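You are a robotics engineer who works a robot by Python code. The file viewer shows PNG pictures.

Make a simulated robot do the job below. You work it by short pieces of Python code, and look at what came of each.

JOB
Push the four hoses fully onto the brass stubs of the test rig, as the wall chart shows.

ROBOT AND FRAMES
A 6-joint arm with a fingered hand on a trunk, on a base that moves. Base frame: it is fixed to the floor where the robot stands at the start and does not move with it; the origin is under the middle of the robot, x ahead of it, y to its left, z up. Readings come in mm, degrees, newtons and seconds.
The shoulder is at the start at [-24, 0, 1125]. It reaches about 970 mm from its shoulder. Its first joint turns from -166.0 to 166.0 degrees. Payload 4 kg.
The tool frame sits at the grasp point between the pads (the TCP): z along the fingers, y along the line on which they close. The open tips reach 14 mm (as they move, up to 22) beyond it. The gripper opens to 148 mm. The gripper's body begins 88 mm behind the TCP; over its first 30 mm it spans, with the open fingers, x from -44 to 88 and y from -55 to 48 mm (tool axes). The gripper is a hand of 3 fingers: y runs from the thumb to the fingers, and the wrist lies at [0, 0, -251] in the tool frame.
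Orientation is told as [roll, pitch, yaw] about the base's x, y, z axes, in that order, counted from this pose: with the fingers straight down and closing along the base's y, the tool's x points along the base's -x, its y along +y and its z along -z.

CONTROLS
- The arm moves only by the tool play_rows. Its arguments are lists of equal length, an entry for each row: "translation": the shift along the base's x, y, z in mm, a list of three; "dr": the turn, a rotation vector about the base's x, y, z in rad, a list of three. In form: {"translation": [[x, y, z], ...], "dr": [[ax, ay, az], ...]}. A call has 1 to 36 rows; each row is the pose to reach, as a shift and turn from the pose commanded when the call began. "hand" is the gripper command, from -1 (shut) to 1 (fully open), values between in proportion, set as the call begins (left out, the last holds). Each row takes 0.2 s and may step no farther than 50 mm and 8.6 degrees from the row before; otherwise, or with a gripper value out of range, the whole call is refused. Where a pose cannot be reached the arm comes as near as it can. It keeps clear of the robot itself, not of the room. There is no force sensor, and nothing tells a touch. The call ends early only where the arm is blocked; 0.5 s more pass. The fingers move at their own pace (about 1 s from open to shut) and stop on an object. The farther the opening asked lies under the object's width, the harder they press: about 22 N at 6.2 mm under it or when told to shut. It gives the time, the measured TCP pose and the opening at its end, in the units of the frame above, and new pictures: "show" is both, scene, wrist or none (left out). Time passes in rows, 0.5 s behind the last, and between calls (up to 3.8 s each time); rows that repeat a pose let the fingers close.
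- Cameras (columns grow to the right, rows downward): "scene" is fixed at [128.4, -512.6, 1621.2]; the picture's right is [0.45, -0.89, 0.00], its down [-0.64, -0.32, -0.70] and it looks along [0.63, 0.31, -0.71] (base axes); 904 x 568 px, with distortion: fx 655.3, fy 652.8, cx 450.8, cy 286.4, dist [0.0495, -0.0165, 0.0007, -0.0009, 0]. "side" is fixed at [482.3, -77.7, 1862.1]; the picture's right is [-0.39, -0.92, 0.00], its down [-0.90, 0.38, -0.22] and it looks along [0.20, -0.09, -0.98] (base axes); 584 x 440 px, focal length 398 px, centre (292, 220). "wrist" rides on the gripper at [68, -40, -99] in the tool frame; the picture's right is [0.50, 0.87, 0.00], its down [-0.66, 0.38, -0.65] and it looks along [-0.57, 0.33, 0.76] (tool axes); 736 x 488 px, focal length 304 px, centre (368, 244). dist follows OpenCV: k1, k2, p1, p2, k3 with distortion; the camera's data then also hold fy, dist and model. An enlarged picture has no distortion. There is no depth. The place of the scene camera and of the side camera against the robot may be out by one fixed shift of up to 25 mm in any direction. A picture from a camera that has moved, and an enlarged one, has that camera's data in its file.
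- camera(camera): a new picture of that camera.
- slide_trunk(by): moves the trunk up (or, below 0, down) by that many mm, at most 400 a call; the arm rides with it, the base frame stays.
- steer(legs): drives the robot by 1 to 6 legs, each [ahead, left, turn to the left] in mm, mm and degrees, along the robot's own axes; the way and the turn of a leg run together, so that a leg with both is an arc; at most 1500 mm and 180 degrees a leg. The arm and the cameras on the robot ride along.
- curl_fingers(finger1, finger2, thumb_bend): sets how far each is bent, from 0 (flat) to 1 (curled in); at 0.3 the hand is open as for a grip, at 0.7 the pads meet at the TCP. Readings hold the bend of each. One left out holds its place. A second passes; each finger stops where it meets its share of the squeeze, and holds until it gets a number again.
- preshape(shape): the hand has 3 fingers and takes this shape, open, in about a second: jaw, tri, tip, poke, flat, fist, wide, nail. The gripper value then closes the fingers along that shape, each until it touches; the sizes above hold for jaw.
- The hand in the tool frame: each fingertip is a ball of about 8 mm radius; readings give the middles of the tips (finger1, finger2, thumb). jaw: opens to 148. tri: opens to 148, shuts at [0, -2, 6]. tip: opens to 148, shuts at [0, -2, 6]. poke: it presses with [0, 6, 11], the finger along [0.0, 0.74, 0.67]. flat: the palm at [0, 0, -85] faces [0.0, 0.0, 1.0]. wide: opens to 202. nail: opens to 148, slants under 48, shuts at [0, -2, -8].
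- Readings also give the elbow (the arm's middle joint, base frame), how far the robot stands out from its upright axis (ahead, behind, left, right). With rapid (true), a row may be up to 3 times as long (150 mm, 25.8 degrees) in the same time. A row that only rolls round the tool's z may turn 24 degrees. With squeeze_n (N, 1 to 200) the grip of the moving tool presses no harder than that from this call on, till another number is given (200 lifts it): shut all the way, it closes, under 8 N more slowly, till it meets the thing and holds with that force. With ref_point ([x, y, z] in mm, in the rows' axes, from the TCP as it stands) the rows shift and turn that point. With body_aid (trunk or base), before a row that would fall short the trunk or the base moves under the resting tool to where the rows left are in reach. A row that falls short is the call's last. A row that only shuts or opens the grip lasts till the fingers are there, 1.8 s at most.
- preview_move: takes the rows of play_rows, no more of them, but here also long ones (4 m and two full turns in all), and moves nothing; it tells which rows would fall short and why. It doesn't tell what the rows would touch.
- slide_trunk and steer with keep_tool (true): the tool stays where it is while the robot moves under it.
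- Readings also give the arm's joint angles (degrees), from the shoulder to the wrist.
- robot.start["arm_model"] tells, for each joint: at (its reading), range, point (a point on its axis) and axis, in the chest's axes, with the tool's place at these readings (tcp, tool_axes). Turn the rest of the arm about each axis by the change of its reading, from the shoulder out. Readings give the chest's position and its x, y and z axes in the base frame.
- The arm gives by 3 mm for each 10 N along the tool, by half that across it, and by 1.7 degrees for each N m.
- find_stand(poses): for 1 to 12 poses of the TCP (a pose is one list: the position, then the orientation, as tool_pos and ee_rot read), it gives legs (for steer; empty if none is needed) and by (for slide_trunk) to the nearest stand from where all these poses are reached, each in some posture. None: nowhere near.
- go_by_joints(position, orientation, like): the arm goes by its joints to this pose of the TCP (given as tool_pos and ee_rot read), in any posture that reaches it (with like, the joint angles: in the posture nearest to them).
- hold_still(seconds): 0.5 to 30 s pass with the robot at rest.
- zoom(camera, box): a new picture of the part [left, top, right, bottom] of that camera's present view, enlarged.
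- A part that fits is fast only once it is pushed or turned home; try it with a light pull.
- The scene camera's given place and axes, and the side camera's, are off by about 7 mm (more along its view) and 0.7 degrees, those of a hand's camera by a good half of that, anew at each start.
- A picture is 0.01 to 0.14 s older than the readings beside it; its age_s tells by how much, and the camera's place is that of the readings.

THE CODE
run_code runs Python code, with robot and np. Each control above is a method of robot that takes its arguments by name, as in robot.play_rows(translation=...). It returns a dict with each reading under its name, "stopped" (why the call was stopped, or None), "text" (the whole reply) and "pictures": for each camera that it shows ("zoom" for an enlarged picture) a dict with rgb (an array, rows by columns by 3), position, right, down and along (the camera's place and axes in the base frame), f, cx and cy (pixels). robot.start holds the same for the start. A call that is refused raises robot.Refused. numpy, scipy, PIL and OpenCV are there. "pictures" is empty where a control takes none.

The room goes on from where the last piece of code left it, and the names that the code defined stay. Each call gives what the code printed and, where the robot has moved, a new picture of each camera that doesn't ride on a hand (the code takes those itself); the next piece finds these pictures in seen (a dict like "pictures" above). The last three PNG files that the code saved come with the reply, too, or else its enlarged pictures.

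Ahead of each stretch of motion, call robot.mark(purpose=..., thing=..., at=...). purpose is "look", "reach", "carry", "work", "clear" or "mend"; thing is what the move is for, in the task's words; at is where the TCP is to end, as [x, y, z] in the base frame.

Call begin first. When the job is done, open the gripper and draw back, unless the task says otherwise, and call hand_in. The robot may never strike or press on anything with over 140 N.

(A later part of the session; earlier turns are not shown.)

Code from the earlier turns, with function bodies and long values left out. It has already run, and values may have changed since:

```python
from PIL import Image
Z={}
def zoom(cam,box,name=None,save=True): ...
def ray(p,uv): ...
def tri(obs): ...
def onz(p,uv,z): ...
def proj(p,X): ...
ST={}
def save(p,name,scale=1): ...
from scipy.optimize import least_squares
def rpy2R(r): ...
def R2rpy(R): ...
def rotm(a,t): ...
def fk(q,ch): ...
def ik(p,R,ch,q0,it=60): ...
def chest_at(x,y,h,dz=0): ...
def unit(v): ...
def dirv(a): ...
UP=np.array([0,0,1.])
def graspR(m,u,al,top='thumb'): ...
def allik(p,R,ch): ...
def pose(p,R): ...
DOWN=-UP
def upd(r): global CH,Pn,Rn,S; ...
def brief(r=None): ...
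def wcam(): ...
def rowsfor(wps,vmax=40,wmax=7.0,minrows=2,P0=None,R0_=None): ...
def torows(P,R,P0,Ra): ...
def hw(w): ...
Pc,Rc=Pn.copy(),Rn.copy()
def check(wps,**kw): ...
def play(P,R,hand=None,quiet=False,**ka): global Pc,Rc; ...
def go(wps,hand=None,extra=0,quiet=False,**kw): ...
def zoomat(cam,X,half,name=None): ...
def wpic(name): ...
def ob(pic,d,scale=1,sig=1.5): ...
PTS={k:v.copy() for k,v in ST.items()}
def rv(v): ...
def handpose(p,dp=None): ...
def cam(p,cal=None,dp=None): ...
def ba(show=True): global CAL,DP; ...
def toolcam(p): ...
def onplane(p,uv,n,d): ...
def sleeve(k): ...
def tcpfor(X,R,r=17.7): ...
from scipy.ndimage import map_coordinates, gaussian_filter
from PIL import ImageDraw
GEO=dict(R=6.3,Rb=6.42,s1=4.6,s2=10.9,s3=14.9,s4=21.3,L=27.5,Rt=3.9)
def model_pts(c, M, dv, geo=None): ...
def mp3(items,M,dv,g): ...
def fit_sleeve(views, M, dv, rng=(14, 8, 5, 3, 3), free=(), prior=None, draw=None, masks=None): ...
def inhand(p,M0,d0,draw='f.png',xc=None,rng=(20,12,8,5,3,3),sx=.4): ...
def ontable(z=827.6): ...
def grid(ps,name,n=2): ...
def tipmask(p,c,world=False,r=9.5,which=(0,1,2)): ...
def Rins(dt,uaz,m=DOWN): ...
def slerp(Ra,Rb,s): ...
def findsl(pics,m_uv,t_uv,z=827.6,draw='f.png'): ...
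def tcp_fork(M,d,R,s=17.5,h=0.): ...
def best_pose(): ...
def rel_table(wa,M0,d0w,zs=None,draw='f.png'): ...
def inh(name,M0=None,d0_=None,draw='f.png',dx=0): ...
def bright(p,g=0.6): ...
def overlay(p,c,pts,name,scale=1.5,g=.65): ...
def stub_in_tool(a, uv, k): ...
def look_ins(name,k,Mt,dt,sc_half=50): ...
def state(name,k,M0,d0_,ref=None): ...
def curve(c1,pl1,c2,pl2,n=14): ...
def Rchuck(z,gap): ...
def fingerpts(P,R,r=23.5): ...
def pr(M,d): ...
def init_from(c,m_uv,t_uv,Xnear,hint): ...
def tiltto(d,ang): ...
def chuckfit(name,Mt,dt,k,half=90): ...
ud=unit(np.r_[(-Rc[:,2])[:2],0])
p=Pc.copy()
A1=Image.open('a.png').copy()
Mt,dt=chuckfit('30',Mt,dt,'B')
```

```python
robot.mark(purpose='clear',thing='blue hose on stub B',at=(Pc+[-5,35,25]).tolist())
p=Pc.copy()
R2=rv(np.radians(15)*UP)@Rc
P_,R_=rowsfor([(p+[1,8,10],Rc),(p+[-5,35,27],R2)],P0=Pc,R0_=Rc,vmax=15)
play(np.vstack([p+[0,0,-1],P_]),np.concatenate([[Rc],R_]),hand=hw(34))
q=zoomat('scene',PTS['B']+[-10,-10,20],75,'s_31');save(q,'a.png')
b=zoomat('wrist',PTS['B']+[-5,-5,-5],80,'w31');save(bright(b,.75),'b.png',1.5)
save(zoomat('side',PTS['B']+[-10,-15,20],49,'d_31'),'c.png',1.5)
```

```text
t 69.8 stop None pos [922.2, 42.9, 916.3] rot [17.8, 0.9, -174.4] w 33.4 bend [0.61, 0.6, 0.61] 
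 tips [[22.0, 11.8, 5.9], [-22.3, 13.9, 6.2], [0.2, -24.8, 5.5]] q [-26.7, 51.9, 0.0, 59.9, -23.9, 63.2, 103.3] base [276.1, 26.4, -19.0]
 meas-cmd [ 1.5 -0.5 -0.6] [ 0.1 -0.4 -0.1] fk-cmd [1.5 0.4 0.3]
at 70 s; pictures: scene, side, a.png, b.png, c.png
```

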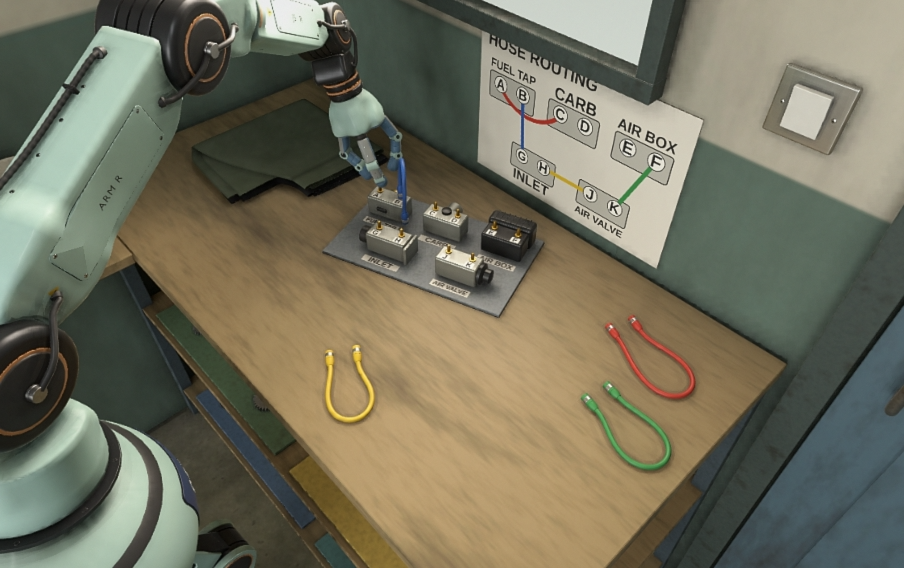

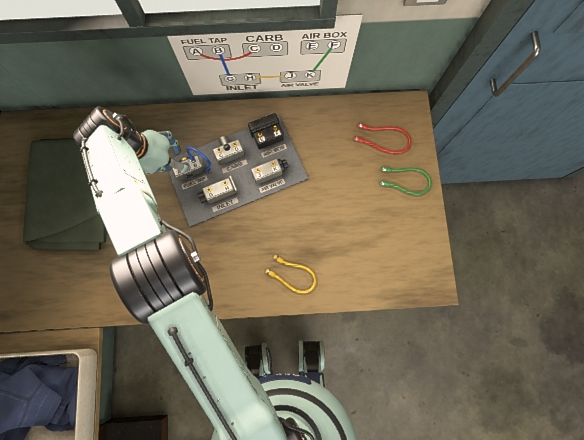

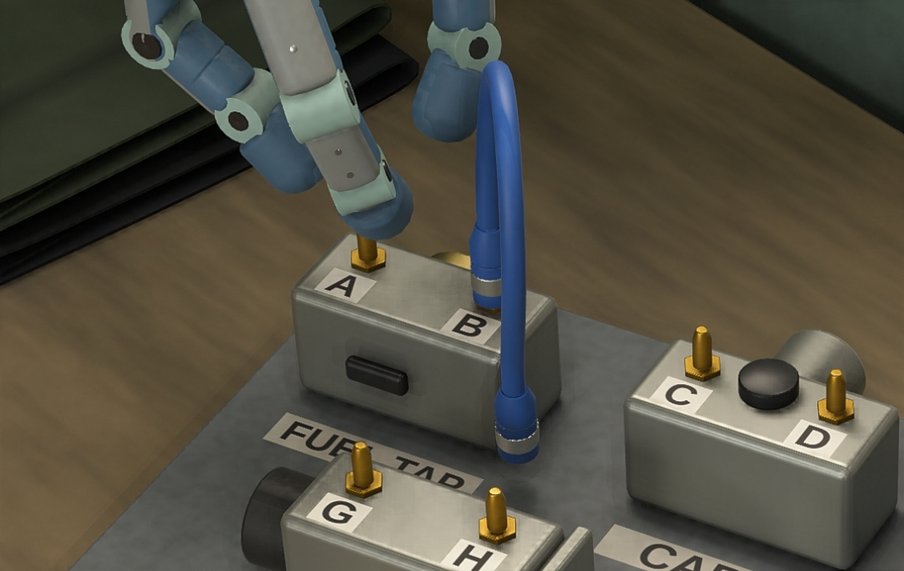

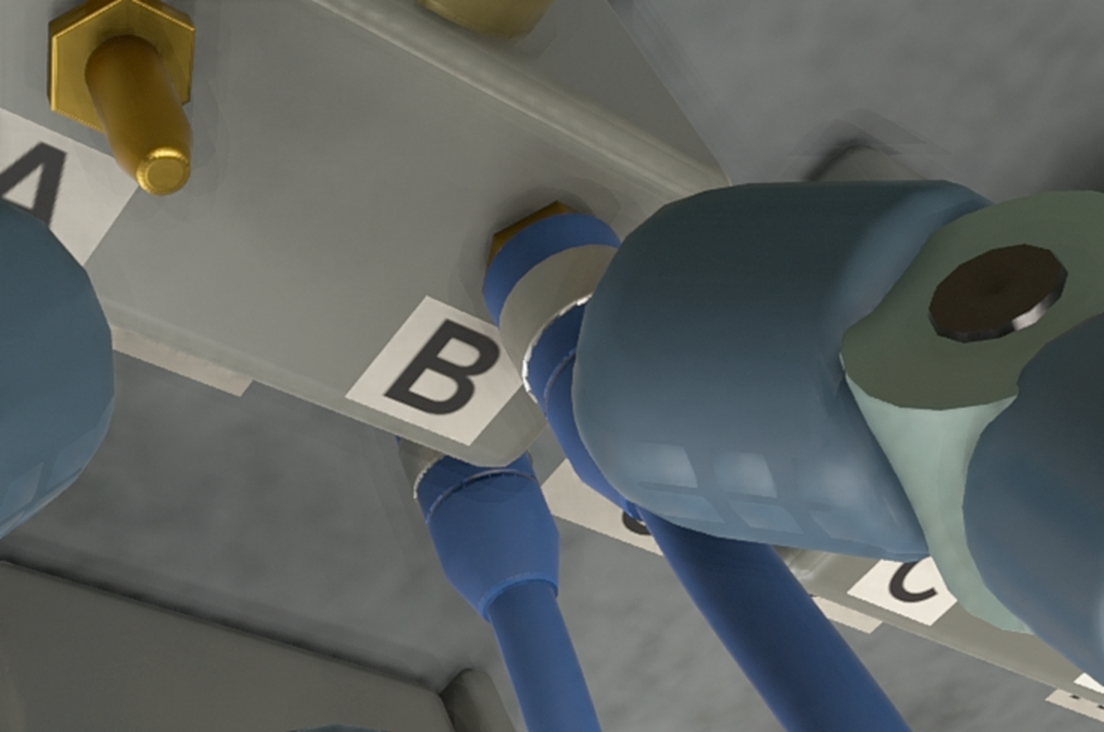

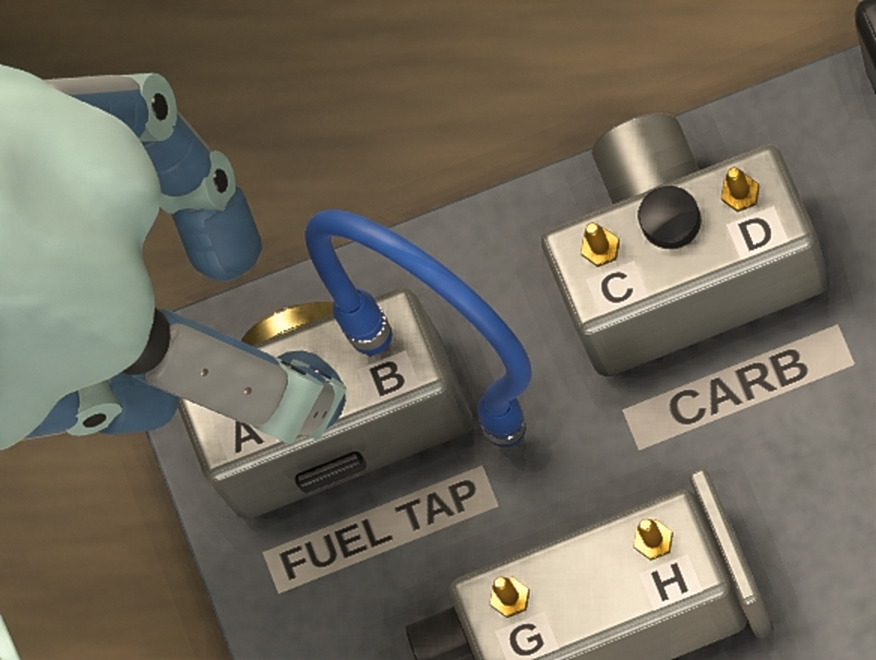

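```python
def seat(k,name,draw='f.png'):
    q=zoomat('scene',PTS[k]+[0,0,0],40,name);c=cam(q)
    M,d=fit_sleeve([(q,c)],PTS[k]+[0,0,-13.5],DOWN,rng=(14,8,5,3,3),prior=lambda M,d:[((M-PTS[k])@unit(np.r_[c['along'][:2],0]))/.03,(d@unit(np.r_[c['along'][:2],0]))/.003],draw=draw)
    print(k,'mouth-tip',M-PTS[k],d.round(3).tolist());return q
q=seat('B','s_32');c=cam(q)
overlay(q,c,[(PTS['A']-np.outer([0,13,14,16,17],UP),'cyan'),(PTS['B']-np.outer([0,13,14,16,17],UP),'cyan')],'a.png',1.4,1)
ob('w31',dict(A=(163,171)),1.5,1.0);ba(False)
cs,cd,cw=cam(Z['s_31']),cam(Z['d_31']),cam(Z['w31'])
T_,e=tri([(cs,(515,397)),(cd,np.array([498,406])/1.5),(cw,np.array([519,597])/1.5)]);print(T_,e)
Mf,df=fit_sleeve([(Z['s_31'],cs),(Z['d_31'],cd),(bright(Z['w31']),cw)],T_+27*unit([.05,.05,-1]),unit([.05,.05,-1]),rng=(20,12,8,5,3,3),draw='b.png');print(Mf,df.round(2).tolist())
```

```text
fit inliers 56/63 {}
B mouth-tip [  0.1  -0.2 -12.2] [0.013, 0.012, -1.0]
[893.4 -21.  865.7] [1.2, 1.2, 0.6]
fit inliers 172/220 {}
[897.4 -18.4 840.8] [0.15, 0.08, -0.99]
at 70 s; pictures: f.png, a.png, b.png
```

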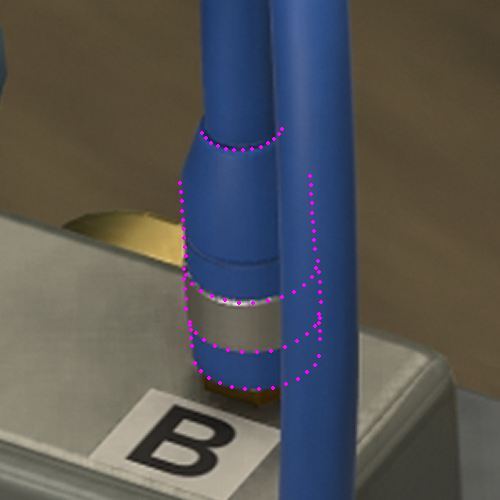

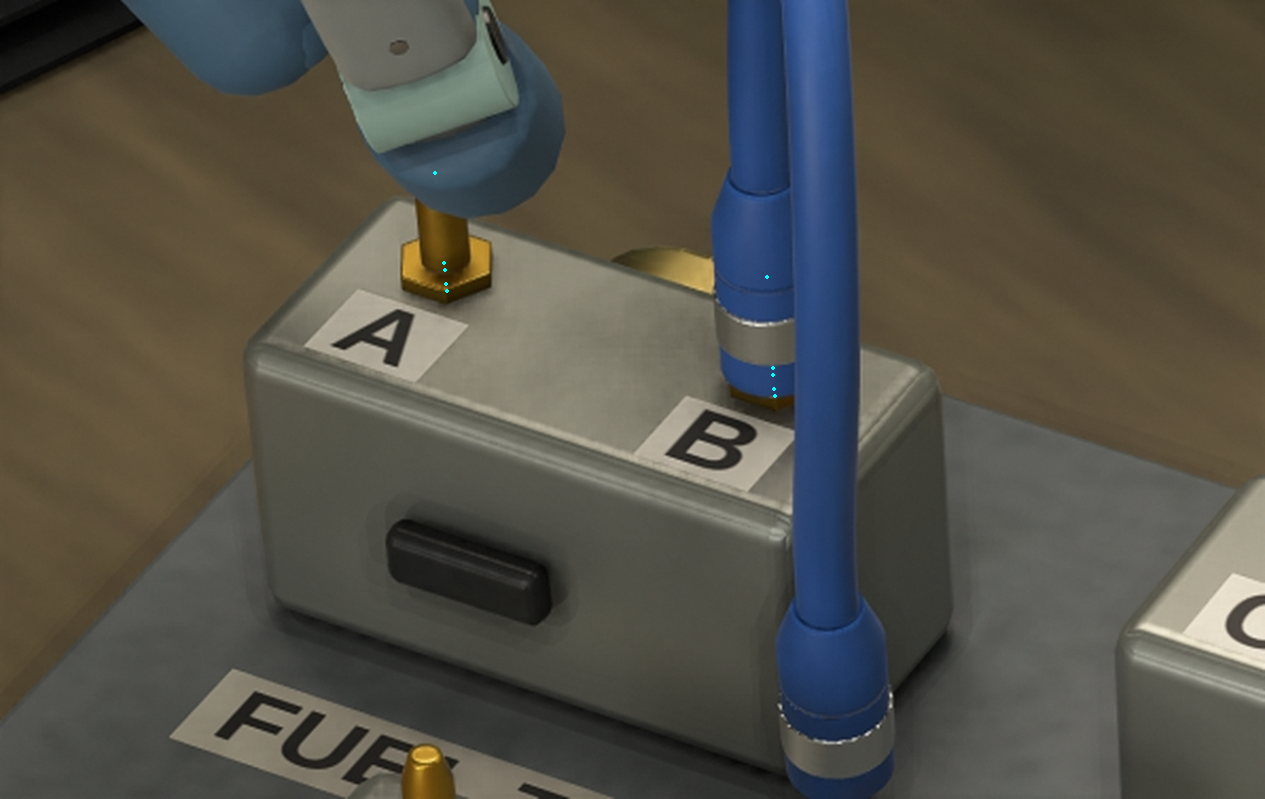

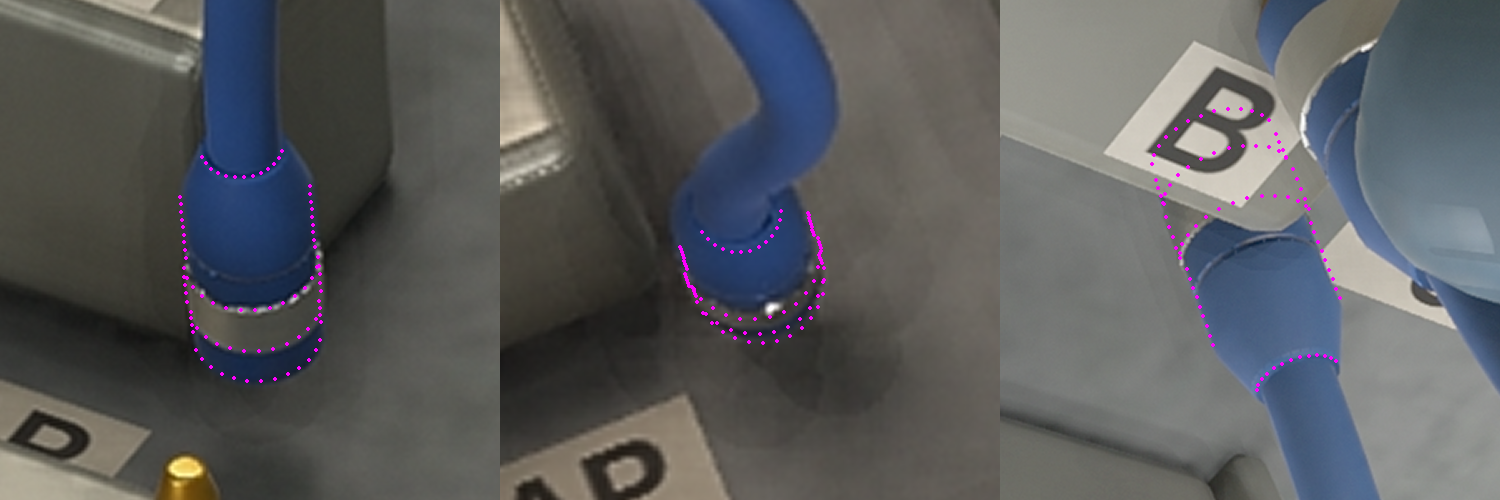

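```python
cdr=cam(Z['d_rig']);ZT=865.8
tops=dict(fuel=[(77,203),(168,170),(181,202),(90,238)],carb=[(217,151),(307,118),(322,149),(232,184)],air=[(353,95),(444,62),(457,95),(367,130)],inlet=[(180,280),(274,246),(289,280),(196,314)],valve=[(347,215),(438,181),(452,214),(361,249)])
for k,v in tops.items():
    X=np.array([onz(cdr,u,ZT) for u in v]);print(k,X[:,:2].min(0),X[:,:2].max(0),X[:,:2].tolist().__repr__()[:0],X.mean(0))
print('flange',onz(cdr,(276,240),870),onz(cdr,(296,288),870),'knob',onz(cdr,(265,142),873),'airback',onz(cdr,(336,63),872),onz(cdr,(430,28),872),onz(cdr,(441,55),872),'port',onz(cdr,(165,298),850),onz(cdr,(176,334),850),'valveknob',onz(cdr,(466,184),850),onz(cdr,(473,208),850))
def hosecurve(views,ends,L=None,n=25,col=None,init=None,draw='h.png'):
    # smooth 3D curve through picked centre-line points of several views; ends=(tail0,dir0,tail1,dir1)
    t0,d0_,t1,d1_=ends
    from scipy.interpolate import BSpline
    kn=np.r_[[0]*3,np.linspace(0,1,7),[1]*3];Bm=BSpline(kn,np.eye(9),3)(np.linspace(0,1,120))
    C0=init if init is not None else np.array([t0-d0_*10]+[t0+(t1-t0)*f+UP*h for f,h in((-.1,40),(0,80),(.5,105),(1,80),(1.1,40))]+[t1-d1_*10])
    def cv(x): return Bm@np.vstack([t0,x.reshape(-1,3),t1])
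    def res(x):
        Cc=cv(x);r=[]
        for c,pl in views:
            uv=proj(c,Cc);ppm=c['f']/((t0-c['position'])@c['along'])
            for u in pl:
                j=min(np.linalg.norm(uv-u,axis=1).argmin(),118);t=unit(uv[j+1]-uv[j]);v=u-uv[j];r.append((v[0]*t[1]-v[1]*t[0])/ppm);r.append(.2*(v@t)/ppm)
        X=x.reshape(-1,3);r+=list((X[0]-(t0-10*d0_))*.5)+list((X[-1]-(t1-10*d1_))*.5)
        r+=list(np.diff(Cc[::8],2,axis=0).ravel()*.08)
        if L:r.append((np.linalg.norm(np.diff(Cc,axis=0),axis=1).sum()-L)*.5)
        return np.array(r)
    s=least_squares(res,C0.ravel());Cc=cv(s.x);print('len %.0f cost %.1f'%(np.linalg.norm(np.diff(Cc,axis=0),axis=1).sum(),s.cost));return Cc[::4]
def tablen(pic,pl,z=824.5):
    from scipy.interpolate import splprep,splev
    X=np.array([onz(cam(Z[pic]),u,z) for u in pl]);Y=np.array(splev(np.linspace(0,1,200),splprep(X[:,:2].T,s=0)[0])).T;return np.linalg.norm(np.diff(Y,axis=0),axis=1).sum()
LEN=dict(blue=tablen('d_blue',[(264,297),(235,250),(203,195),(203,135),(260,90),(325,120),(346,190),(355,256)]),yel=tablen('d_yel',[(182,228),(230,262),(290,307),(350,321),(405,290),(413,230),(360,178),(290,161),(230,143)]),
 red=tablen('d_rg',[(154,136),(210,160),(270,184),(330,189),(372,152),(355,98),(295,77),(230,78),(174,75)]),green=tablen('d_rg',[(281,343),(330,362),(385,384),(440,379),(469,335),(445,288),(390,270),(330,274),(288,275)]))
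print(LEN)
HC=hosecurve([(cs,np.array([(486,190),(485,120),(490,75),(499,70),(507,100),(511,200),(513,300)])),(cd,np.array([(340,290),(318,245),(328,220),(370,235),(440,280),(495,330),(518,372)])/1.5)],(PTS['B']+[0,0,14],DOWN,Mf-27*df,df),L=LEN['blue'])
print(HC[::2])
```

```text
fuel [909.2 -10.6] [939.7  63.1]  [924.2  26.3 865.8]
carb [ 908.5 -126.1] [938.4 -50.6]  [923.2 -88.3 865.8]
air [ 909.9 -241.1] [ 941.4 -164. ]  [ 925.3 -202.4  865.8]
inlet [819.4 -64.6] [851.2  11.4]  [835.3 -26.9 865.8]
valve [ 820.6 -198.9] [ 850.8 -123.9]  [ 835.6 -161.4  865.8]
flange [851.4 -66.9 870. ] [810.  -67.2 870. ] knob [927.7 -87.4 873. ] airback [ 968.7 -161.9  872. ] [ 968.1 -241.   872. ] [ 943.3 -240.2  872. ] port [848.1  28.3 850. ] [818.   30.3 850. ] valveknob [ 844.8 -220.1  850. ] [ 824.4 -217.5  850. ]
{'blue': np.float64(202.49011260217088), 'yel': np.float64(227.99493876900058), 'red': np.float64(288.38320381167034), 'green': np.float64(250.9617501212138)}
len 202 cost 1.9
[[926.8   5.6 895.3]
 [927.9   6.4 907.1]
 [929.5   6.8 918.8]
 [929.2   5.6 930.6]
 [927.    2.9 941.9]
 [924.5  -0.  951. ]
 [922.6  -2.6 956.9]
 [919.3  -6.  960.1]
 [912.  -11.7 961.3]
 [901.4 -19.2 960.1]
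 [890.3 -26.5 955. ]
 [881.9 -31.5 944.6]
 [878.4 -32.8 928.3]
 [881.9 -29.4 906. ]
 [889.3 -23.7 882.5]]
at 70 s; pictures: none, as the robot has not moved
```

```python
BOX=[([908,-11,820],[940,64,866]),([940,12,835],[949,42,866]),([907,-126,820],[939,-50,866]),([939,-98,835],[960,-76,862]),([919,-96,860],[936,-79,874]),([909,-242,820],[942,-163,866]),([942,-244,820],[971,-160,874]),
([819,-65,820],[852,12,866]),([810,-71,820],[854,-64,872]),([820,12,828],[850,32,860]),([820,-199,820],[852,-123,866]),([820,-222,828],[852,-199,863]),([780,-258,800],[985,84,825.5]),([300,-700,700],[1400,700,821])]
BOX+=[(list(PTS[k]-[3.5,3.5,14]),list(PTS[k]+[3.5,3.5,0])) for k in ST]
BLO=np.array([b[0] for b in BOX],float);BHI=np.array([b[1] for b in BOX],float)
WN=unit([-(461-53),-(1145-996),0]);WP0=np.array([985,-461,0.])
def handsph(r):
    out=[]
    for a in(30,150,270):
        e=dirv(a);ch=np.array([np.r_[e*r+[0,0,6],8.5],np.r_[e*(r+16)+[0,0,-12],10],np.r_[e*(38+.55*r)+[0,0,-43],11],np.r_[e*40+[0,0,-88],11]])
        out+= [ch[0],(ch[0]+ch[1])/2,ch[1]]+list(np.linspace(ch[1],ch[2],4)[1:])+list(np.linspace(ch[2],ch[3],5)[1:])
    nf=len(out)
    for a in range(0,360,30): out.append(np.r_[dirv(a)*(36 if a%120==30 else 27)+[0,0,-97],12])
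    for a in range(0,360,60): out.append(np.r_[dirv(a)*13+[0,0,-97],12])
    out+=[[0,0,-125,40],[0,0,-160,38],[0,0,-200,45],[0,0,-251,62],[75,-43,-105,19],[55,-32,-118,10]]
    return np.array(out,float),nf
def clear(P,R,r,hoses=()):
    H_,nf=handsph(r);X=H_[:,:3]@R.T+P
    d=np.linalg.norm(np.maximum(np.maximum(BLO[None]-X[:,None],X[:,None]-BHI[None]),0),axis=2).min(1)-H_[:,3]
    w=(X-WP0)@WN-H_[:,3]-np.where(X[:,2]+H_[:,3]>1135,50,0)
    out=[min(d.min(),w.min())]
    for h in hoses:
        dd=np.linalg.norm(X[:,None]-h[None,:,:3],axis=2)-H_[:,3:4]-(h[None,:,3] if h.shape[1]>3 else 3.6)
        out.append(dd.min())
    return out
def withsl(HC_,*sl):
    return np.vstack([np.c_[HC_,np.full(len(HC_),3.6)]]+[np.c_[M-np.outer([3,10,17,22],d),np.full(4,6.2)] for M,d in sl])
def Rpose(tilt,taz,gap): return Rchuck(-(np.cos(np.radians(tilt))*UP+np.sin(np.radians(tilt))*dirv(taz)),dirv(gap))
def ang(a,b): return np.degrees(np.arccos(np.clip(a@b,-1,1)))
hb=withsl(HC,(PTS['B']-[0,0,13],DOWN))
res=[]
for s_ in(18,):
  for tilt in range(10,41,4):
    for taz in range(150,300,10):
        for gap in range(-20,120,10):
            R=Rpose(tilt,taz,gap);al=ang(R[:,2],df)
            if al>24:continue
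            P=Mf-s_*df-R@[0,0,6];c1=clear(P,R,19,[hb]);c2=clear(P,R,12,[hb[:-8]])
            res.append((min(c1[0],c2[0],c1[1]+2,c2[1]+2,6)-al*.1,s_,tilt,taz,gap,round(al),np.round(c1,1),np.round(c2,1)))
for x in sorted(res,key=lambda x:-x[0])[:14]:print(x)
```

```text
(np.float64(-85.37053326952746), 18, 30, 200, 20, 20, array([-83.3,   4.7]), array([-80.3,   4.7]))
(np.float64(-85.39769668665289), 18, 30, 210, 20, 20, array([-83.4,   3.5]), array([-80.3,   3.5]))
(np.float64(-85.46625443446285), 18, 30, 190, 20, 21, array([-83.4,   5.6]), array([-80.3,   5.6]))
(np.float64(-85.65823988901299), 18, 30, 220, 20, 21, array([-83.6,   3.6]), array([-80.5,   3.6]))
(np.float64(-85.79785493865639), 18, 30, 180, 20, 22, array([-83.6,  -0.5]), array([-80.5,  -1.2]))
(np.float64(-86.09765883923345), 18, 26, 200, 20, 16, array([-84.4,   0.9]), array([-81.3,   0.9]))
(np.float64(-86.25696822713145), 18, 26, 210, 20, 16, array([-84.6,  -0.5]), array([-81.5,  -0.5]))
(np.float64(-86.33405985179941), 18, 26, 190, 20, 17, array([-84.6,   1. ]), array([-81.5,   1. ]))
(np.float64(-86.71226554897464), 18, 30, 230, 20, 21, array([-84.6,   3. ]), array([-81.4,   3. ]))
(np.float64(-86.8021558664958), 18, 26, 220, 20, 17, array([-85.1,  -0. ]), array([-81.9,  -0. ]))
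(np.float64(-86.90827656790125), 18, 30, 170, 20, 23, array([-84.6,  -7.6]), array([-81.4,  -8.3]))
(np.float64(-86.94877491774648), 18, 26, 180, 20, 18, array([-85.1,   1.3]), array([-81.9,   0.5]))
(np.float64(-87.34411450248524), 18, 22, 200, 20, 13, array([-86.1,  -3.1]), array([-82.8,  -3.1]))
(np.float64(-87.46823003599178), 18, 22, 210, 20, 12, array([-86.2,  -4.2]), array([-83.7,  -4.2]))
at 70 s; pictures: none, as the robot has not moved
```

```python
WN=unit([-408,149,0])
def search(Mf,df,hb,others=(),s_=18,tazs=range(0,360,10),gaps=range(0,360,10),almax=24,ro=19,top=12,nsl=4):
    res=[]
    for tilt in range(6,47,4):
        for taz in tazs:
            z=Rpose(tilt,taz,0)[:,2];al=ang(z,df)
            if al>almax:continue
            for gap in gaps:
                R=Rpose(tilt,taz,gap);P=Mf-s_*df-R@[0,0,6];c1=clear(P,R,ro,[hb]+list(others));c2=clear(P,R,12,[hb[:-nsl]]+list(others))
                res.append((round(float(min(c1[0],c2[0],min(c1[1:])+2,min(c2[1:])+2,6)-al*.1),1),tilt,taz,gap,round(al),np.round(c1,1).tolist(),np.round(c2,1).tolist()))
    for x in sorted(res,key=lambda x:-x[0])[:top]:print(x)
hb=withsl(HC[:-2],(PTS['B']-[0,0,13],DOWN),(Mf,df))
search(Mf,df,hb,tazs=range(150,300,10),gaps=range(-20,120,10))
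```

```text
(-0.3, 26, 150, 50, 22, [2.4, 0.6], [1.9, 1.3])
(-0.8, 26, 230, 60, 17, [1.0, -0.3], [0.9, -0.3])
(-0.8, 26, 240, 60, 18, [1.2, -0.4], [1.0, -0.4])
(-0.9, 26, 250, 60, 20, [1.3, 0.3], [1.1, 0.3])
(-1.1, 26, 260, 60, 21, [1.3, 0.3], [1.0, 0.3])
(-1.1, 30, 250, 60, 24, [1.6, 3.1], [1.3, 4.6])
(-1.4, 26, 220, 60, 17, [0.2, -0.7], [0.8, -0.7])
(-1.8, 26, 210, 60, 16, [-0.2, 0.1], [0.6, 0.1])
(-2.0, 22, 200, 50, 13, [-0.3, -2.7], [2.5, -2.7])
(-2.1, 22, 150, 60, 19, [-0.2, 0.2], [0.2, 0.2])
(-2.1, 22, 260, 40, 18, [1.5, -2.3], [4.9, -2.3])
(-2.2, 22, 250, 60, 16, [1.0, -2.6], [0.9, -2.6])
at 70 s; pictures: none, as the robot has not moved
```

```python
def pathclear(wp,r,hoses,**kw):
    P_,R_=rowsfor(wp,P0=Pc,R0_=Rc,**kw);print(np.array([clear(p,rr,r,hoses) for p,rr in zip(P_,R_)]).T.round(0).astype(int))
Rk=Rpose(28,248,58);pk=Mf-19*df-Rk@[0,0,6]+[-1,-1,0]
wp=[(np.array([878,36,920.]),Rpose(20,135,322)),(np.array([848,-14,916.]),Rpose(24,190,10)),(np.array([868,-46,906.]),Rpose(28,238,52)),(pk+[-7,-6,18],Rk)]
pathclear(wp+[(pk,Rk)],19,[hb]);check(wp+[(pk,Rk)]);print(pk)
```

```text
[[18 20 25 27 28 30 33 36 40 35 27 20 16 14 14 17 15 11  9  8 11  8  2  0]
 [17 18 19 22 25 28 26 24 21 16 11  7  4  4  4  3  3  3  4  6  7  4  5  3]]
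rows 24 min [-27.   30.3  61.8 -31.6  14.9 -97.7   0. ] max [ -1.1  51.  105.3  48.1  62.1 101.5   0.2] end [ -3.2  50.3  74.9  36.7  50.3 -97.3   0.2] maxstep [ 2.4  5.3  9.1 15.9  8.5 23.1  0.2]
[892.6 -23.6 864.8]
at 70 s; pictures: none, as the robot has not moved
```

```python
robot.mark(purpose='reach',thing='blue hose, free end',at=pk.tolist())
go(wp,hand=hw(24),vmax=30,wmax=7.5,extra=1)
def freefit(name,M0,d0w,half=100,scene=True,rng=(30,20,12,8,5,3,3),pw=.12):
    b=zoomat('wrist',M0-12*d0w,half,'w'+name);c=toolcam(b);P=best_pose();M0t=Rn.T@(M0-P)
    M,d=fit_sleeve([(bright(b),c)],M0t,Rn.T@d0w,rng=rng,masks=[tipmask(b,c,which=(0,2))],prior=lambda M,d:[((P+Rn@M)[2]-M0[2])*pw*10],draw='f.png')
    print('tool M',M,'d',d.round(2).tolist(),'world',P+Rn@M,(Rn@d).round(2).tolist(),'at tips',M-d*(M[2]-6)/d[2],'s %.1f'%((M[2]-6)/d[2]))
    q=zoomat('scene',M0+[0,0,35],70,'s_'+name);qq=dict(q);qq['rgb']=np.array(Image.fromarray(np.array(q['rgb']).astype(np.uint8)).resize((773,488),Image.LANCZOS));grid([bright(b,.75),qq],'a.png')
    return M,d
M4,d4=freefit('33',Mf,df)
```

```text
t 74.6 stop None pos [886.0, -30.5, 880.9] rot [27.6, 5.4, -32.0] w 22.5 bend [0.63, 0.64, 0.64] 
 tips [[18.2, 10.0, 6.0], [-17.3, 9.6, 5.9], [-0.5, -20.1, 5.9]] q [-2.5, 47.9, 0.0, 76.5, 36.4, 51.4, -97.3] base [276.1, 26.4, -19.0]
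 meas-cmd [ 0.4 -0.9 -1.9] [ 0.1  0.1 -0. ] fk-cmd [ 0.2  0.2 -0.1]
fit inliers 66/73 {}
tool M [-9.3 -4.4 43.4] d [-0.17, -0.33, 0.93] world [899.1 -19.1 840.6] [0.14, 0.08, -0.99] at tips [-2.5  8.7  6. ] s 40.3
at 75 s; pictures: scene, side, f.png, a.png
```

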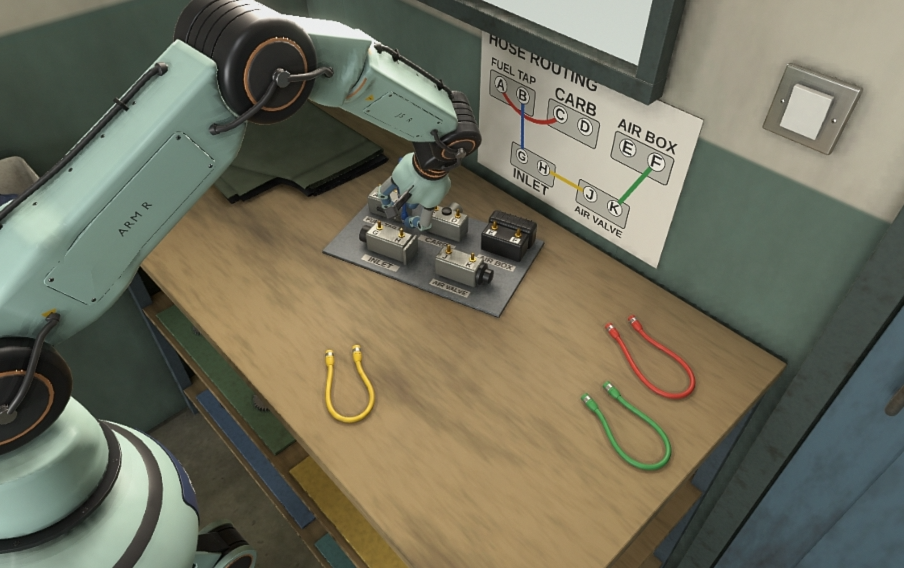

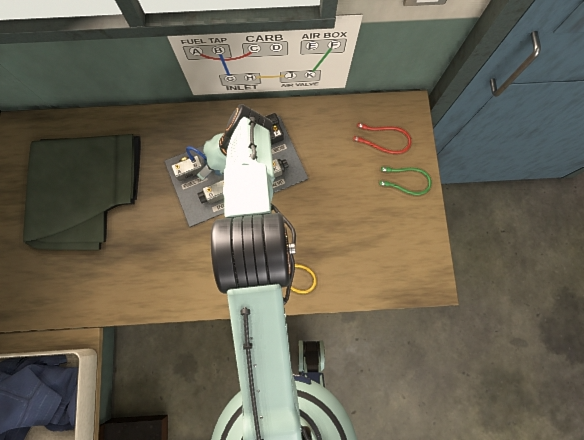

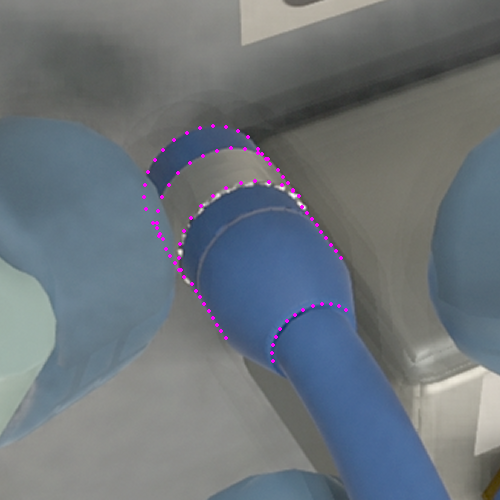

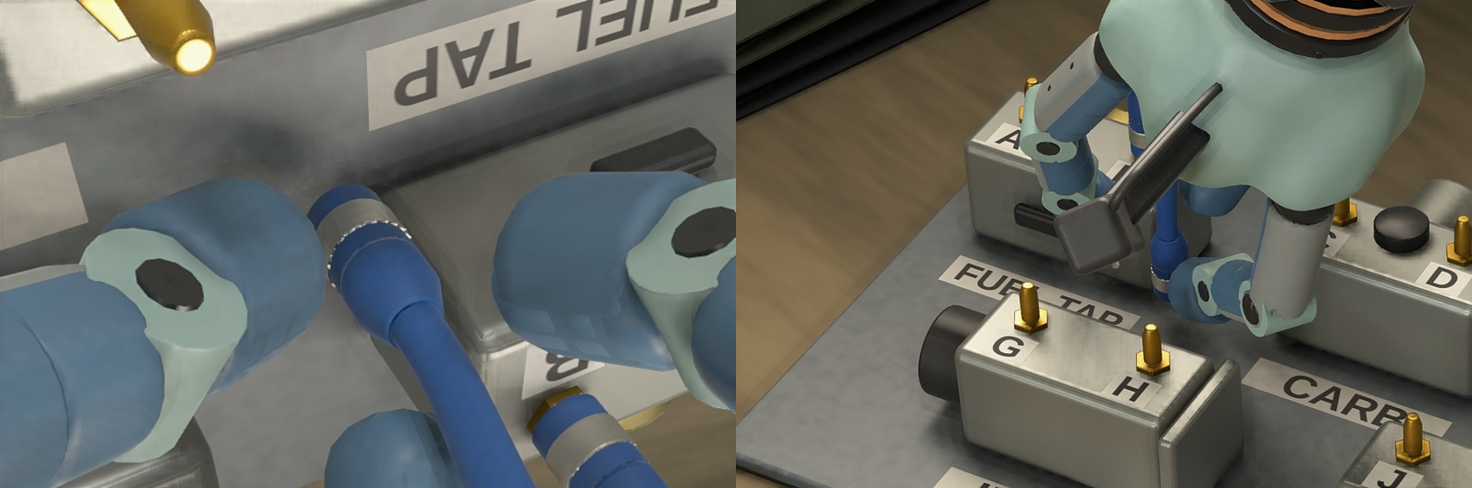

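```python
Mf=best_pose()+Rn@M4;df=Rn@d4
pk=Mf-19*df-Rk@[0,0,6]+[-1.5,-1,0]-(best_pose()-Pc)*.5
print(clear(pk,Rk,19.5),clear(pk,Rk,12))
go([(pk,Rk)],vmax=8,extra=1)
M4,d4=freefit('34',Mf,df)
```

```text
[np.float64(0.9857427025085901)] [np.float64(3.1026178301339407)]
t 75.9 stop None pos [893.9, -25.3, 864.6] rot [27.6, 5.4, -32.0] w 22.5 bend [0.63, 0.64, 0.64] 
 tips [[18.2, 10.0, 6.0], [-17.3, 9.6, 5.9], [-0.5, -20.1, 5.9]] q [-3.1, 50.6, 0.0, 74.2, 36.6, 50.9, -97.0] base [276.1, 26.4, -19.0]
 meas-cmd [ 0.2 -1.3 -0.5] [ 0.1  0.1 -0. ] fk-cmd [-0.1 -0.6 -0. ]
fit inliers 78/85 {}
tool M [-2.5 -4.4 24.8] d [-0.17, -0.33, 0.93] world [898.  -18.6 840.7] [0.14, 0.08, -0.99] at tips [0.9 2.2 6. ] s 20.2
at 76 s; pictures: scene, side, f.png, a.png
```

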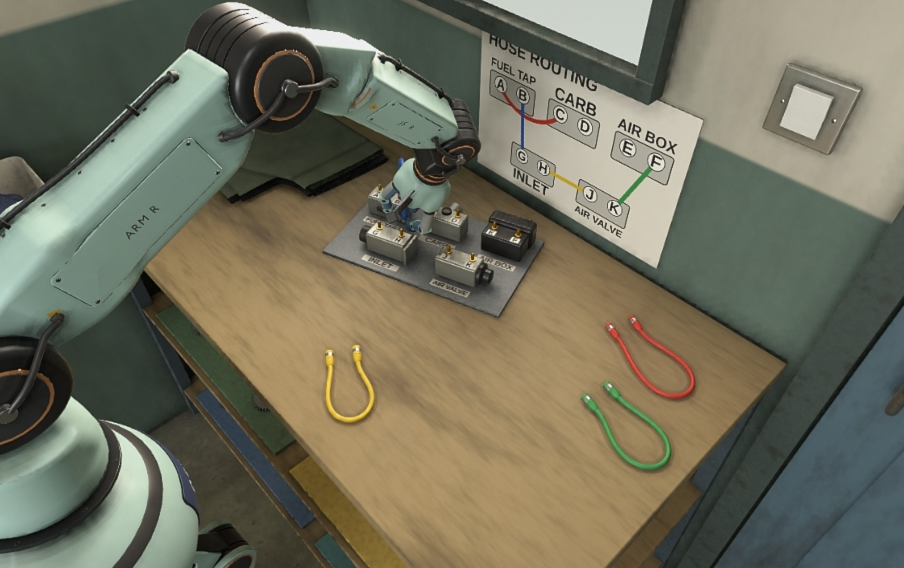

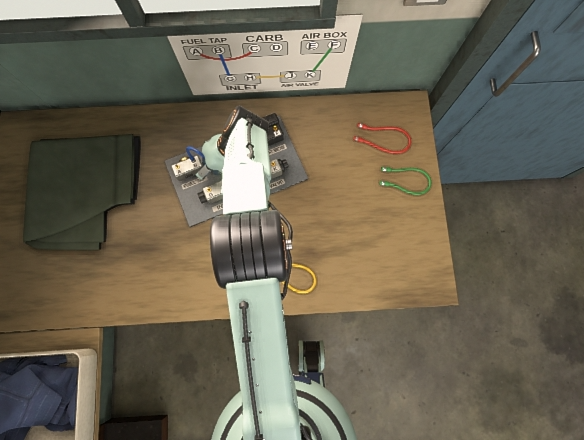

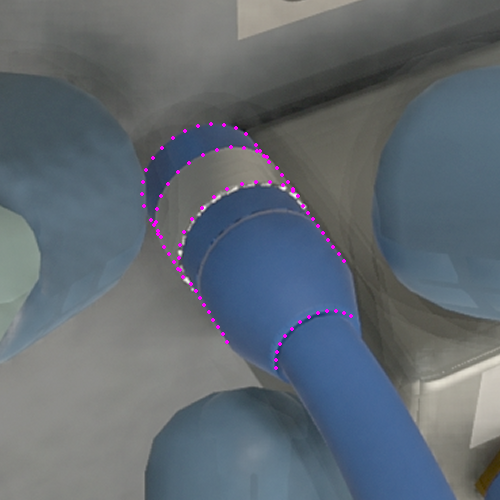

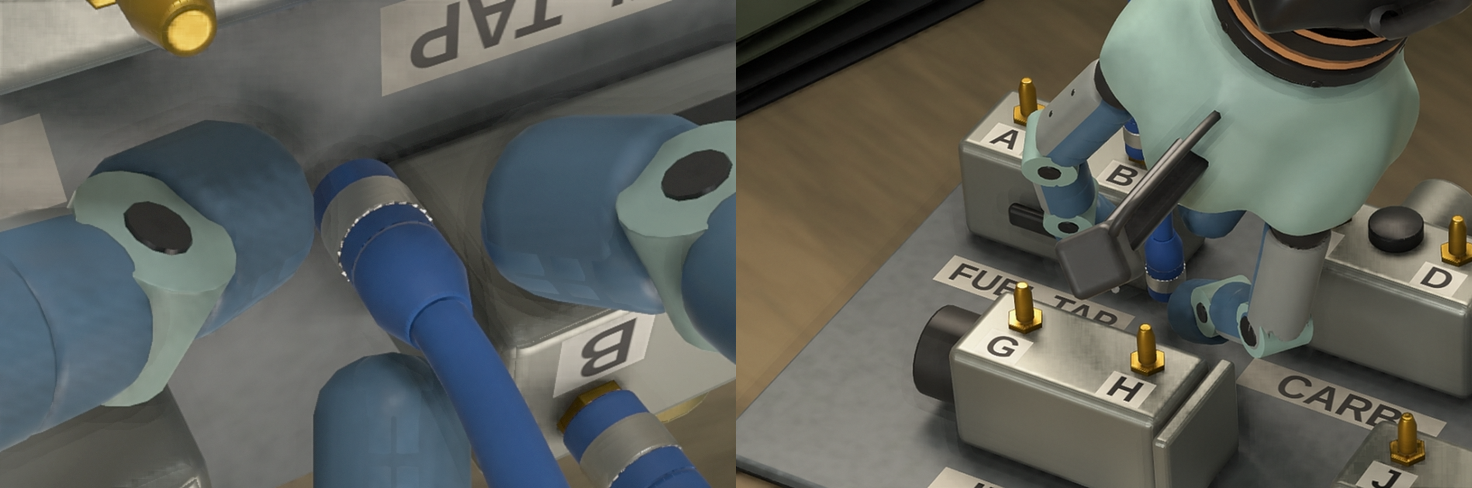

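```python
p=Pc+3*df+Rc@[.5,1.2,0]
play([p],[Rc],quiet=True)
play([p]*2,[Rc]*2,hand=-1,squeeze_n=14)
Mt,dt=chuckfit('35',M4-3*d4-[1,2,0],d4,'G')
```

```text
t 77.8 stop None pos [894.8, -22.3, 863.0] rot [27.6, 5.3, -32.0] w 8.7 bend [0.68, 0.68, 0.68] 
 tips [[10.6, 5.4, 4.9], [-10.1, 6.1, 5.5], [0.3, -9.9, 4.7]] q [-3.3, 50.8, 0.0, 74.2, 36.7, 50.6, -97.1] base [276.1, 26.4, -19.0]
 meas-cmd [0.5 0.3 0.2] [ 0.1 -0.  -0. ] fk-cmd [-0.1  0.1  0.2]
fit inliers 15/18 {}
M [-2.6 -3.6 21.1] d [-0.166, -0.267, 0.949] world dir [0.172, 0.132, -0.976] s 16.9 mouth-stub [ 61.3 -13.3 -38.9]
at 78 s; pictures: scene, side, f.png, a.png
```

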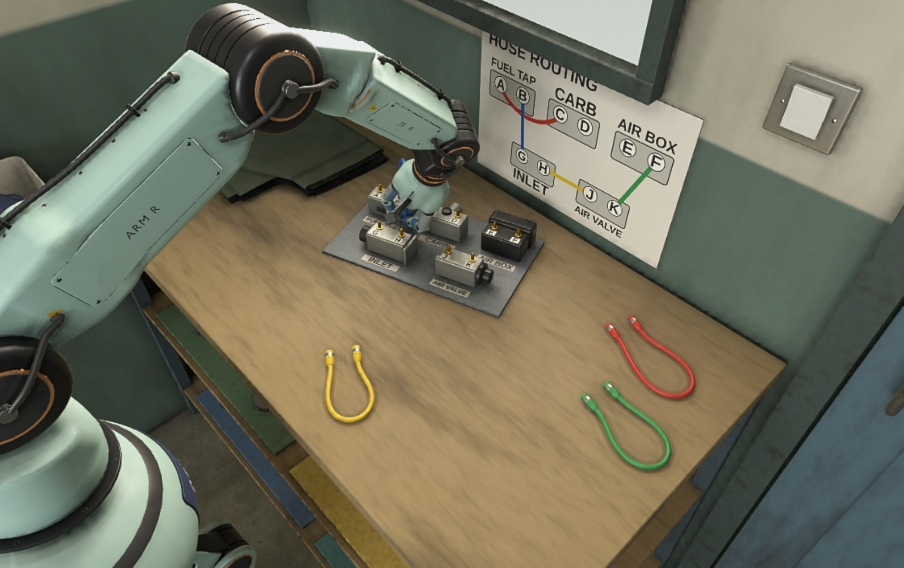

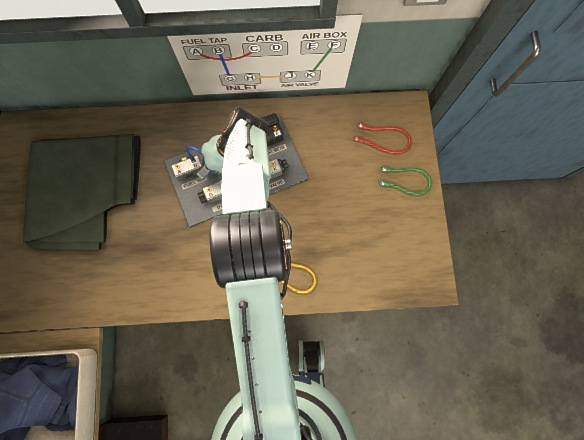

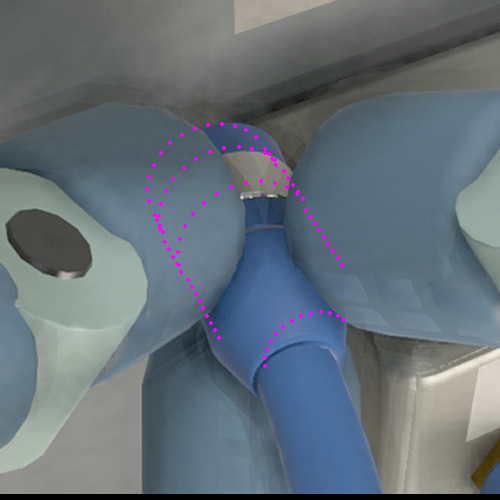

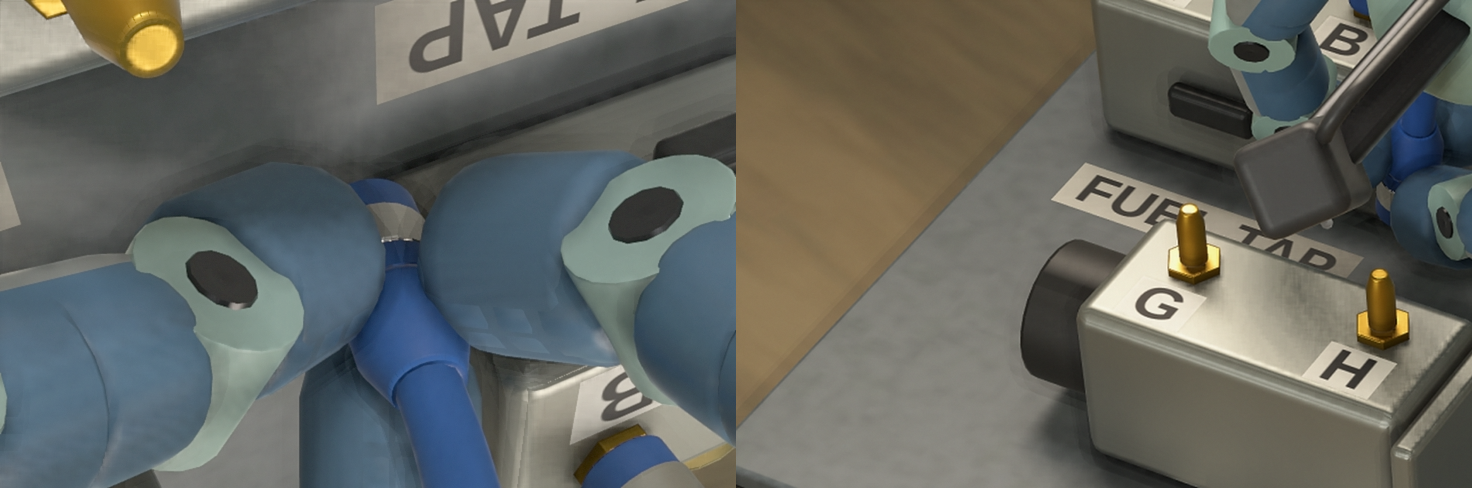

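```python
import io,contextlib
def edgescore(p,c,M,d,mask):
    im=p.setdefault('_sm',gaussian_filter(np.array(p['rgb'],float),(1,1,0)))
    it=model_pts(c,M,d);X,T=mp3(it,M,d,GEO);uv=proj(c,X);t=proj(c,X+.1*T)-uv;t/=np.linalg.norm(t,axis=1)[:,None];n=np.c_[-t[:,1],t[:,0]]
    ok=~mask(uv) if mask else np.ones(len(uv),bool)
    def smp(Q): return np.stack([map_coordinates(im[...,ch],[Q[:,1]-.5,Q[:,0]-.5],order=1,mode='nearest') for ch in range(3)],-1)
    g=np.linalg.norm(smp(uv+n*1.5)-smp(uv-n*1.5),axis=1);gt=np.linalg.norm(smp(uv+t*1.5)-smp(uv-t*1.5),axis=1)
    return np.minimum(np.maximum(g-gt,0),14)[ok].sum()
def multifit(b,c,inits,prior,mask,draw='f.png',keep=5):
    bb=bright(b);sc_=sorted([(edgescore(bb,c,M,d,mask),i) for i,(M,d) in enumerate(inits)],reverse=True)[:keep];best=[]
    for _,i in sc_:
        with contextlib.redirect_stdout(io.StringIO()):
            M,d=fit_sleeve([(bb,c)],*inits[i],rng=(8,5,3,3),prior=prior,masks=[mask])
        best.append((edgescore(bb,c,M,d,mask),M,d))
    best.sort(key=lambda x:-x[0]);print('scores',[round(x[0]) for x in best])
    return fit_sleeve([(bb,c)],best[0][1],best[0][2],rng=(3,3),prior=prior,masks=[mask],draw=draw)
def chuckfit(name,Mt,dt,k,half=90,wide=True):
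    b=zoomat('wrist',Pn+Rn@[0,0,14],half,'w'+name);c=toolcam(b);ctr=b['tips'].mean(0)
    inits=[(Mt,dt)]
    for ax in(np.arange(-.16,.17,.04) if wide else(-.04,0,.04)):
        for ay in(np.arange(-.16,.17,.04) if wide else(-.04,0,.04)):
            d=unit(dt+[ax,ay,0])
            for s in np.arange(12,22,.8): inits.append((ctr+[0,.4,0]+s*d,d))
    M,d=multifit(b,c,inits,lambda M,d:list(((M-d*(M[2]-ctr[2])/d[2])[:2]-ctr[:2]-[0,.4])/.3),tipmask(b,c,which=(0,2),r=9))
    print('M',M,'d',d.round(3).tolist(),'world dir',(Rn@d).round(3).tolist(),'s %.1f'%((M[2]-ctr[2])/d[2]),'mouth-stub',best_pose()+Rn@M-PTS[k])
    q=zoomat('scene',PTS[k]+[0,0,8],45,'s_'+name);b2=bright(b,.75)
    im=Image.fromarray(b2['rgb']);dr=ImageDraw.Draw(im)
    for u in proj(c,Rn.T@(PTS[k]-best_pose())+np.outer([0,13],Rn.T@DOWN)):dr.ellipse([u[0]-2,u[1]-2,u[0]+2,u[1]+2],fill='cyan')
    b2['rgb']=np.array(im)
    qq=dict(q);qq['rgb']=np.array(Image.fromarray(np.array(q['rgb']).astype(np.uint8)).resize((773,488),Image.LANCZOS))
    grid([b2,qq],'a.png');return M,d
Mt,dt=chuckfit('35',Mt,dt,'G')
```

```text
scores [396, 396, 396, 395, 395]
fit inliers 32/37 {}
M [-1.2 -3.1 20.4] d [-0.044, -0.249, 0.967] world dir [0.081, 0.217, -0.973] s 15.8 mouth-stub [ 60.2 -12.5 -37.9]
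at 78 s; pictures: f.png, a.png
```

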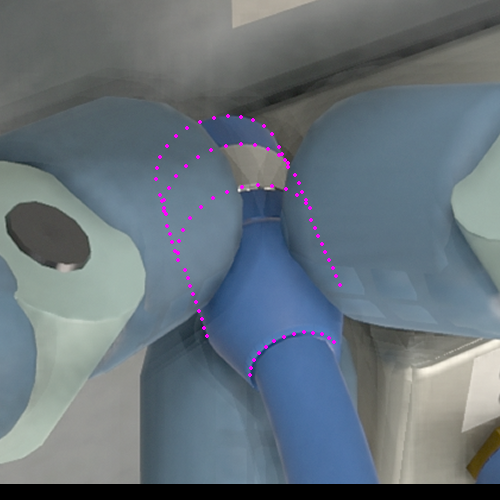

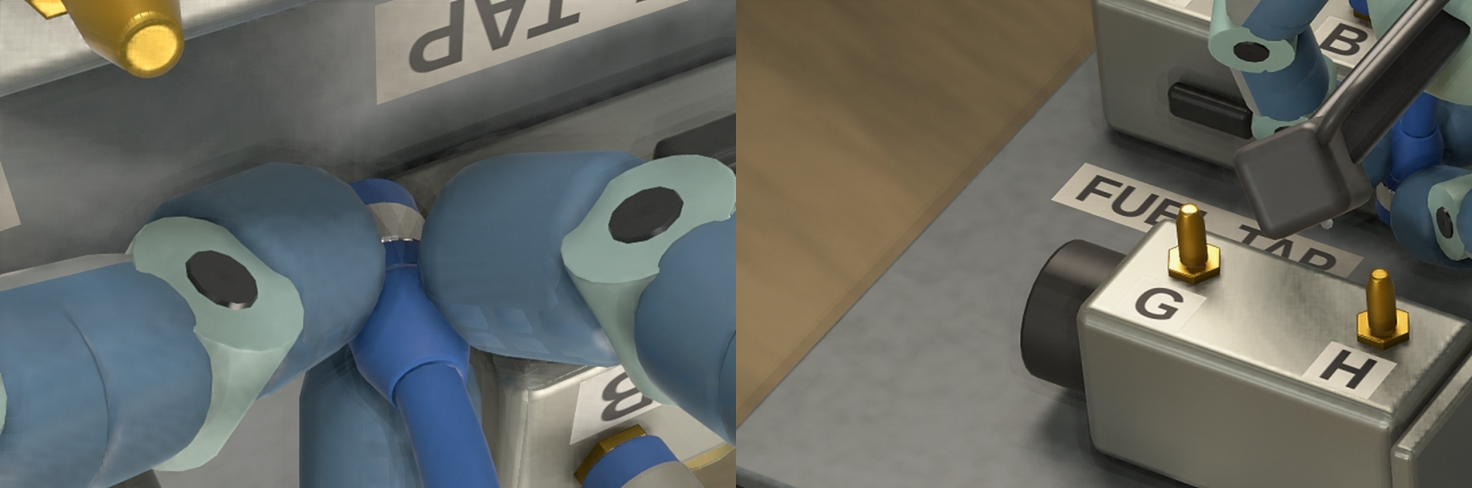

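```python
def Rvert(dt,gap):
    yt=np.array([0,1.,0]);yt=unit(yt-(yt@dt)*dt);g=dirv(gap)
    return np.c_[DOWN,g,np.cross(DOWN,g)]@np.c_[dt,yt,np.cross(dt,yt)].T
Ri=Rvert(dt,18);pt=PTS['G']+[0,0,9]-Ri@Mt
R1_=slerp(Rc,Ri,.2);R2_=slerp(Rc,Ri,.65)
wp=[(np.array([888,-15,872.])-R1_@Mt,R1_),(np.array([864,-9,896.])-R2_@Mt,R2_),(pt,Ri)]
pathclear(wp,12,[],vmax=18,wmax=6);check(wp,vmax=18,wmax=6)
robot.mark(purpose='carry',thing='blue hose to stub G',at=(pt-[0,0,22]).tolist())
go(wp,vmax=18,wmax=6,extra=1,hand=-1,squeeze_n=200)
Mt,dt=chuckfit('36',Mt,dt,'G')
```

```text
[[ 2  8 16 19 23 19 17 14 14]]
rows 9 min [-11.6  32.9  75.8  14.   30.4 -95.3   0. ] max [ -3.5  49.4  98.1  36.3  49.5 -37.4   0.1] end [-11.6  32.9  98.1  14.   30.4 -37.4   0. ] maxstep [ 1.4  3.3  3.7  4.6  3.1 10.2  0.1]
t 79.9 stop None pos [835.3, -6.1, 909.0] rot [14.4, 2.8, -71.4] w 8.4 bend [0.69, 0.69, 0.68] 
 tips [[10.4, 4.5, 5.1], [-9.1, 5.1, 4.8], [0.2, -9.4, 4.8]] q [-11.3, 33.1, 0.0, 97.9, 14.5, 30.6, -37.9] base [276.1, 26.4, -19.0]
 meas-cmd [ 0.  -1.8 -1.9] [ 0.2  0.1 -0.1] fk-cmd [ 0.1 -2.1 -1.1]
scores [366, 360, 360, 351, 297]
fit inliers 32/36 {}
M [-0.4 -3.9 20. ] d [-0.014, -0.292, 0.956] world dir [-0.054, 0.019, -0.998] s 15.8 mouth-stub [-1.  -1.3  7.7]
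at 80 s; pictures: scene, side, f.png, a.png
```

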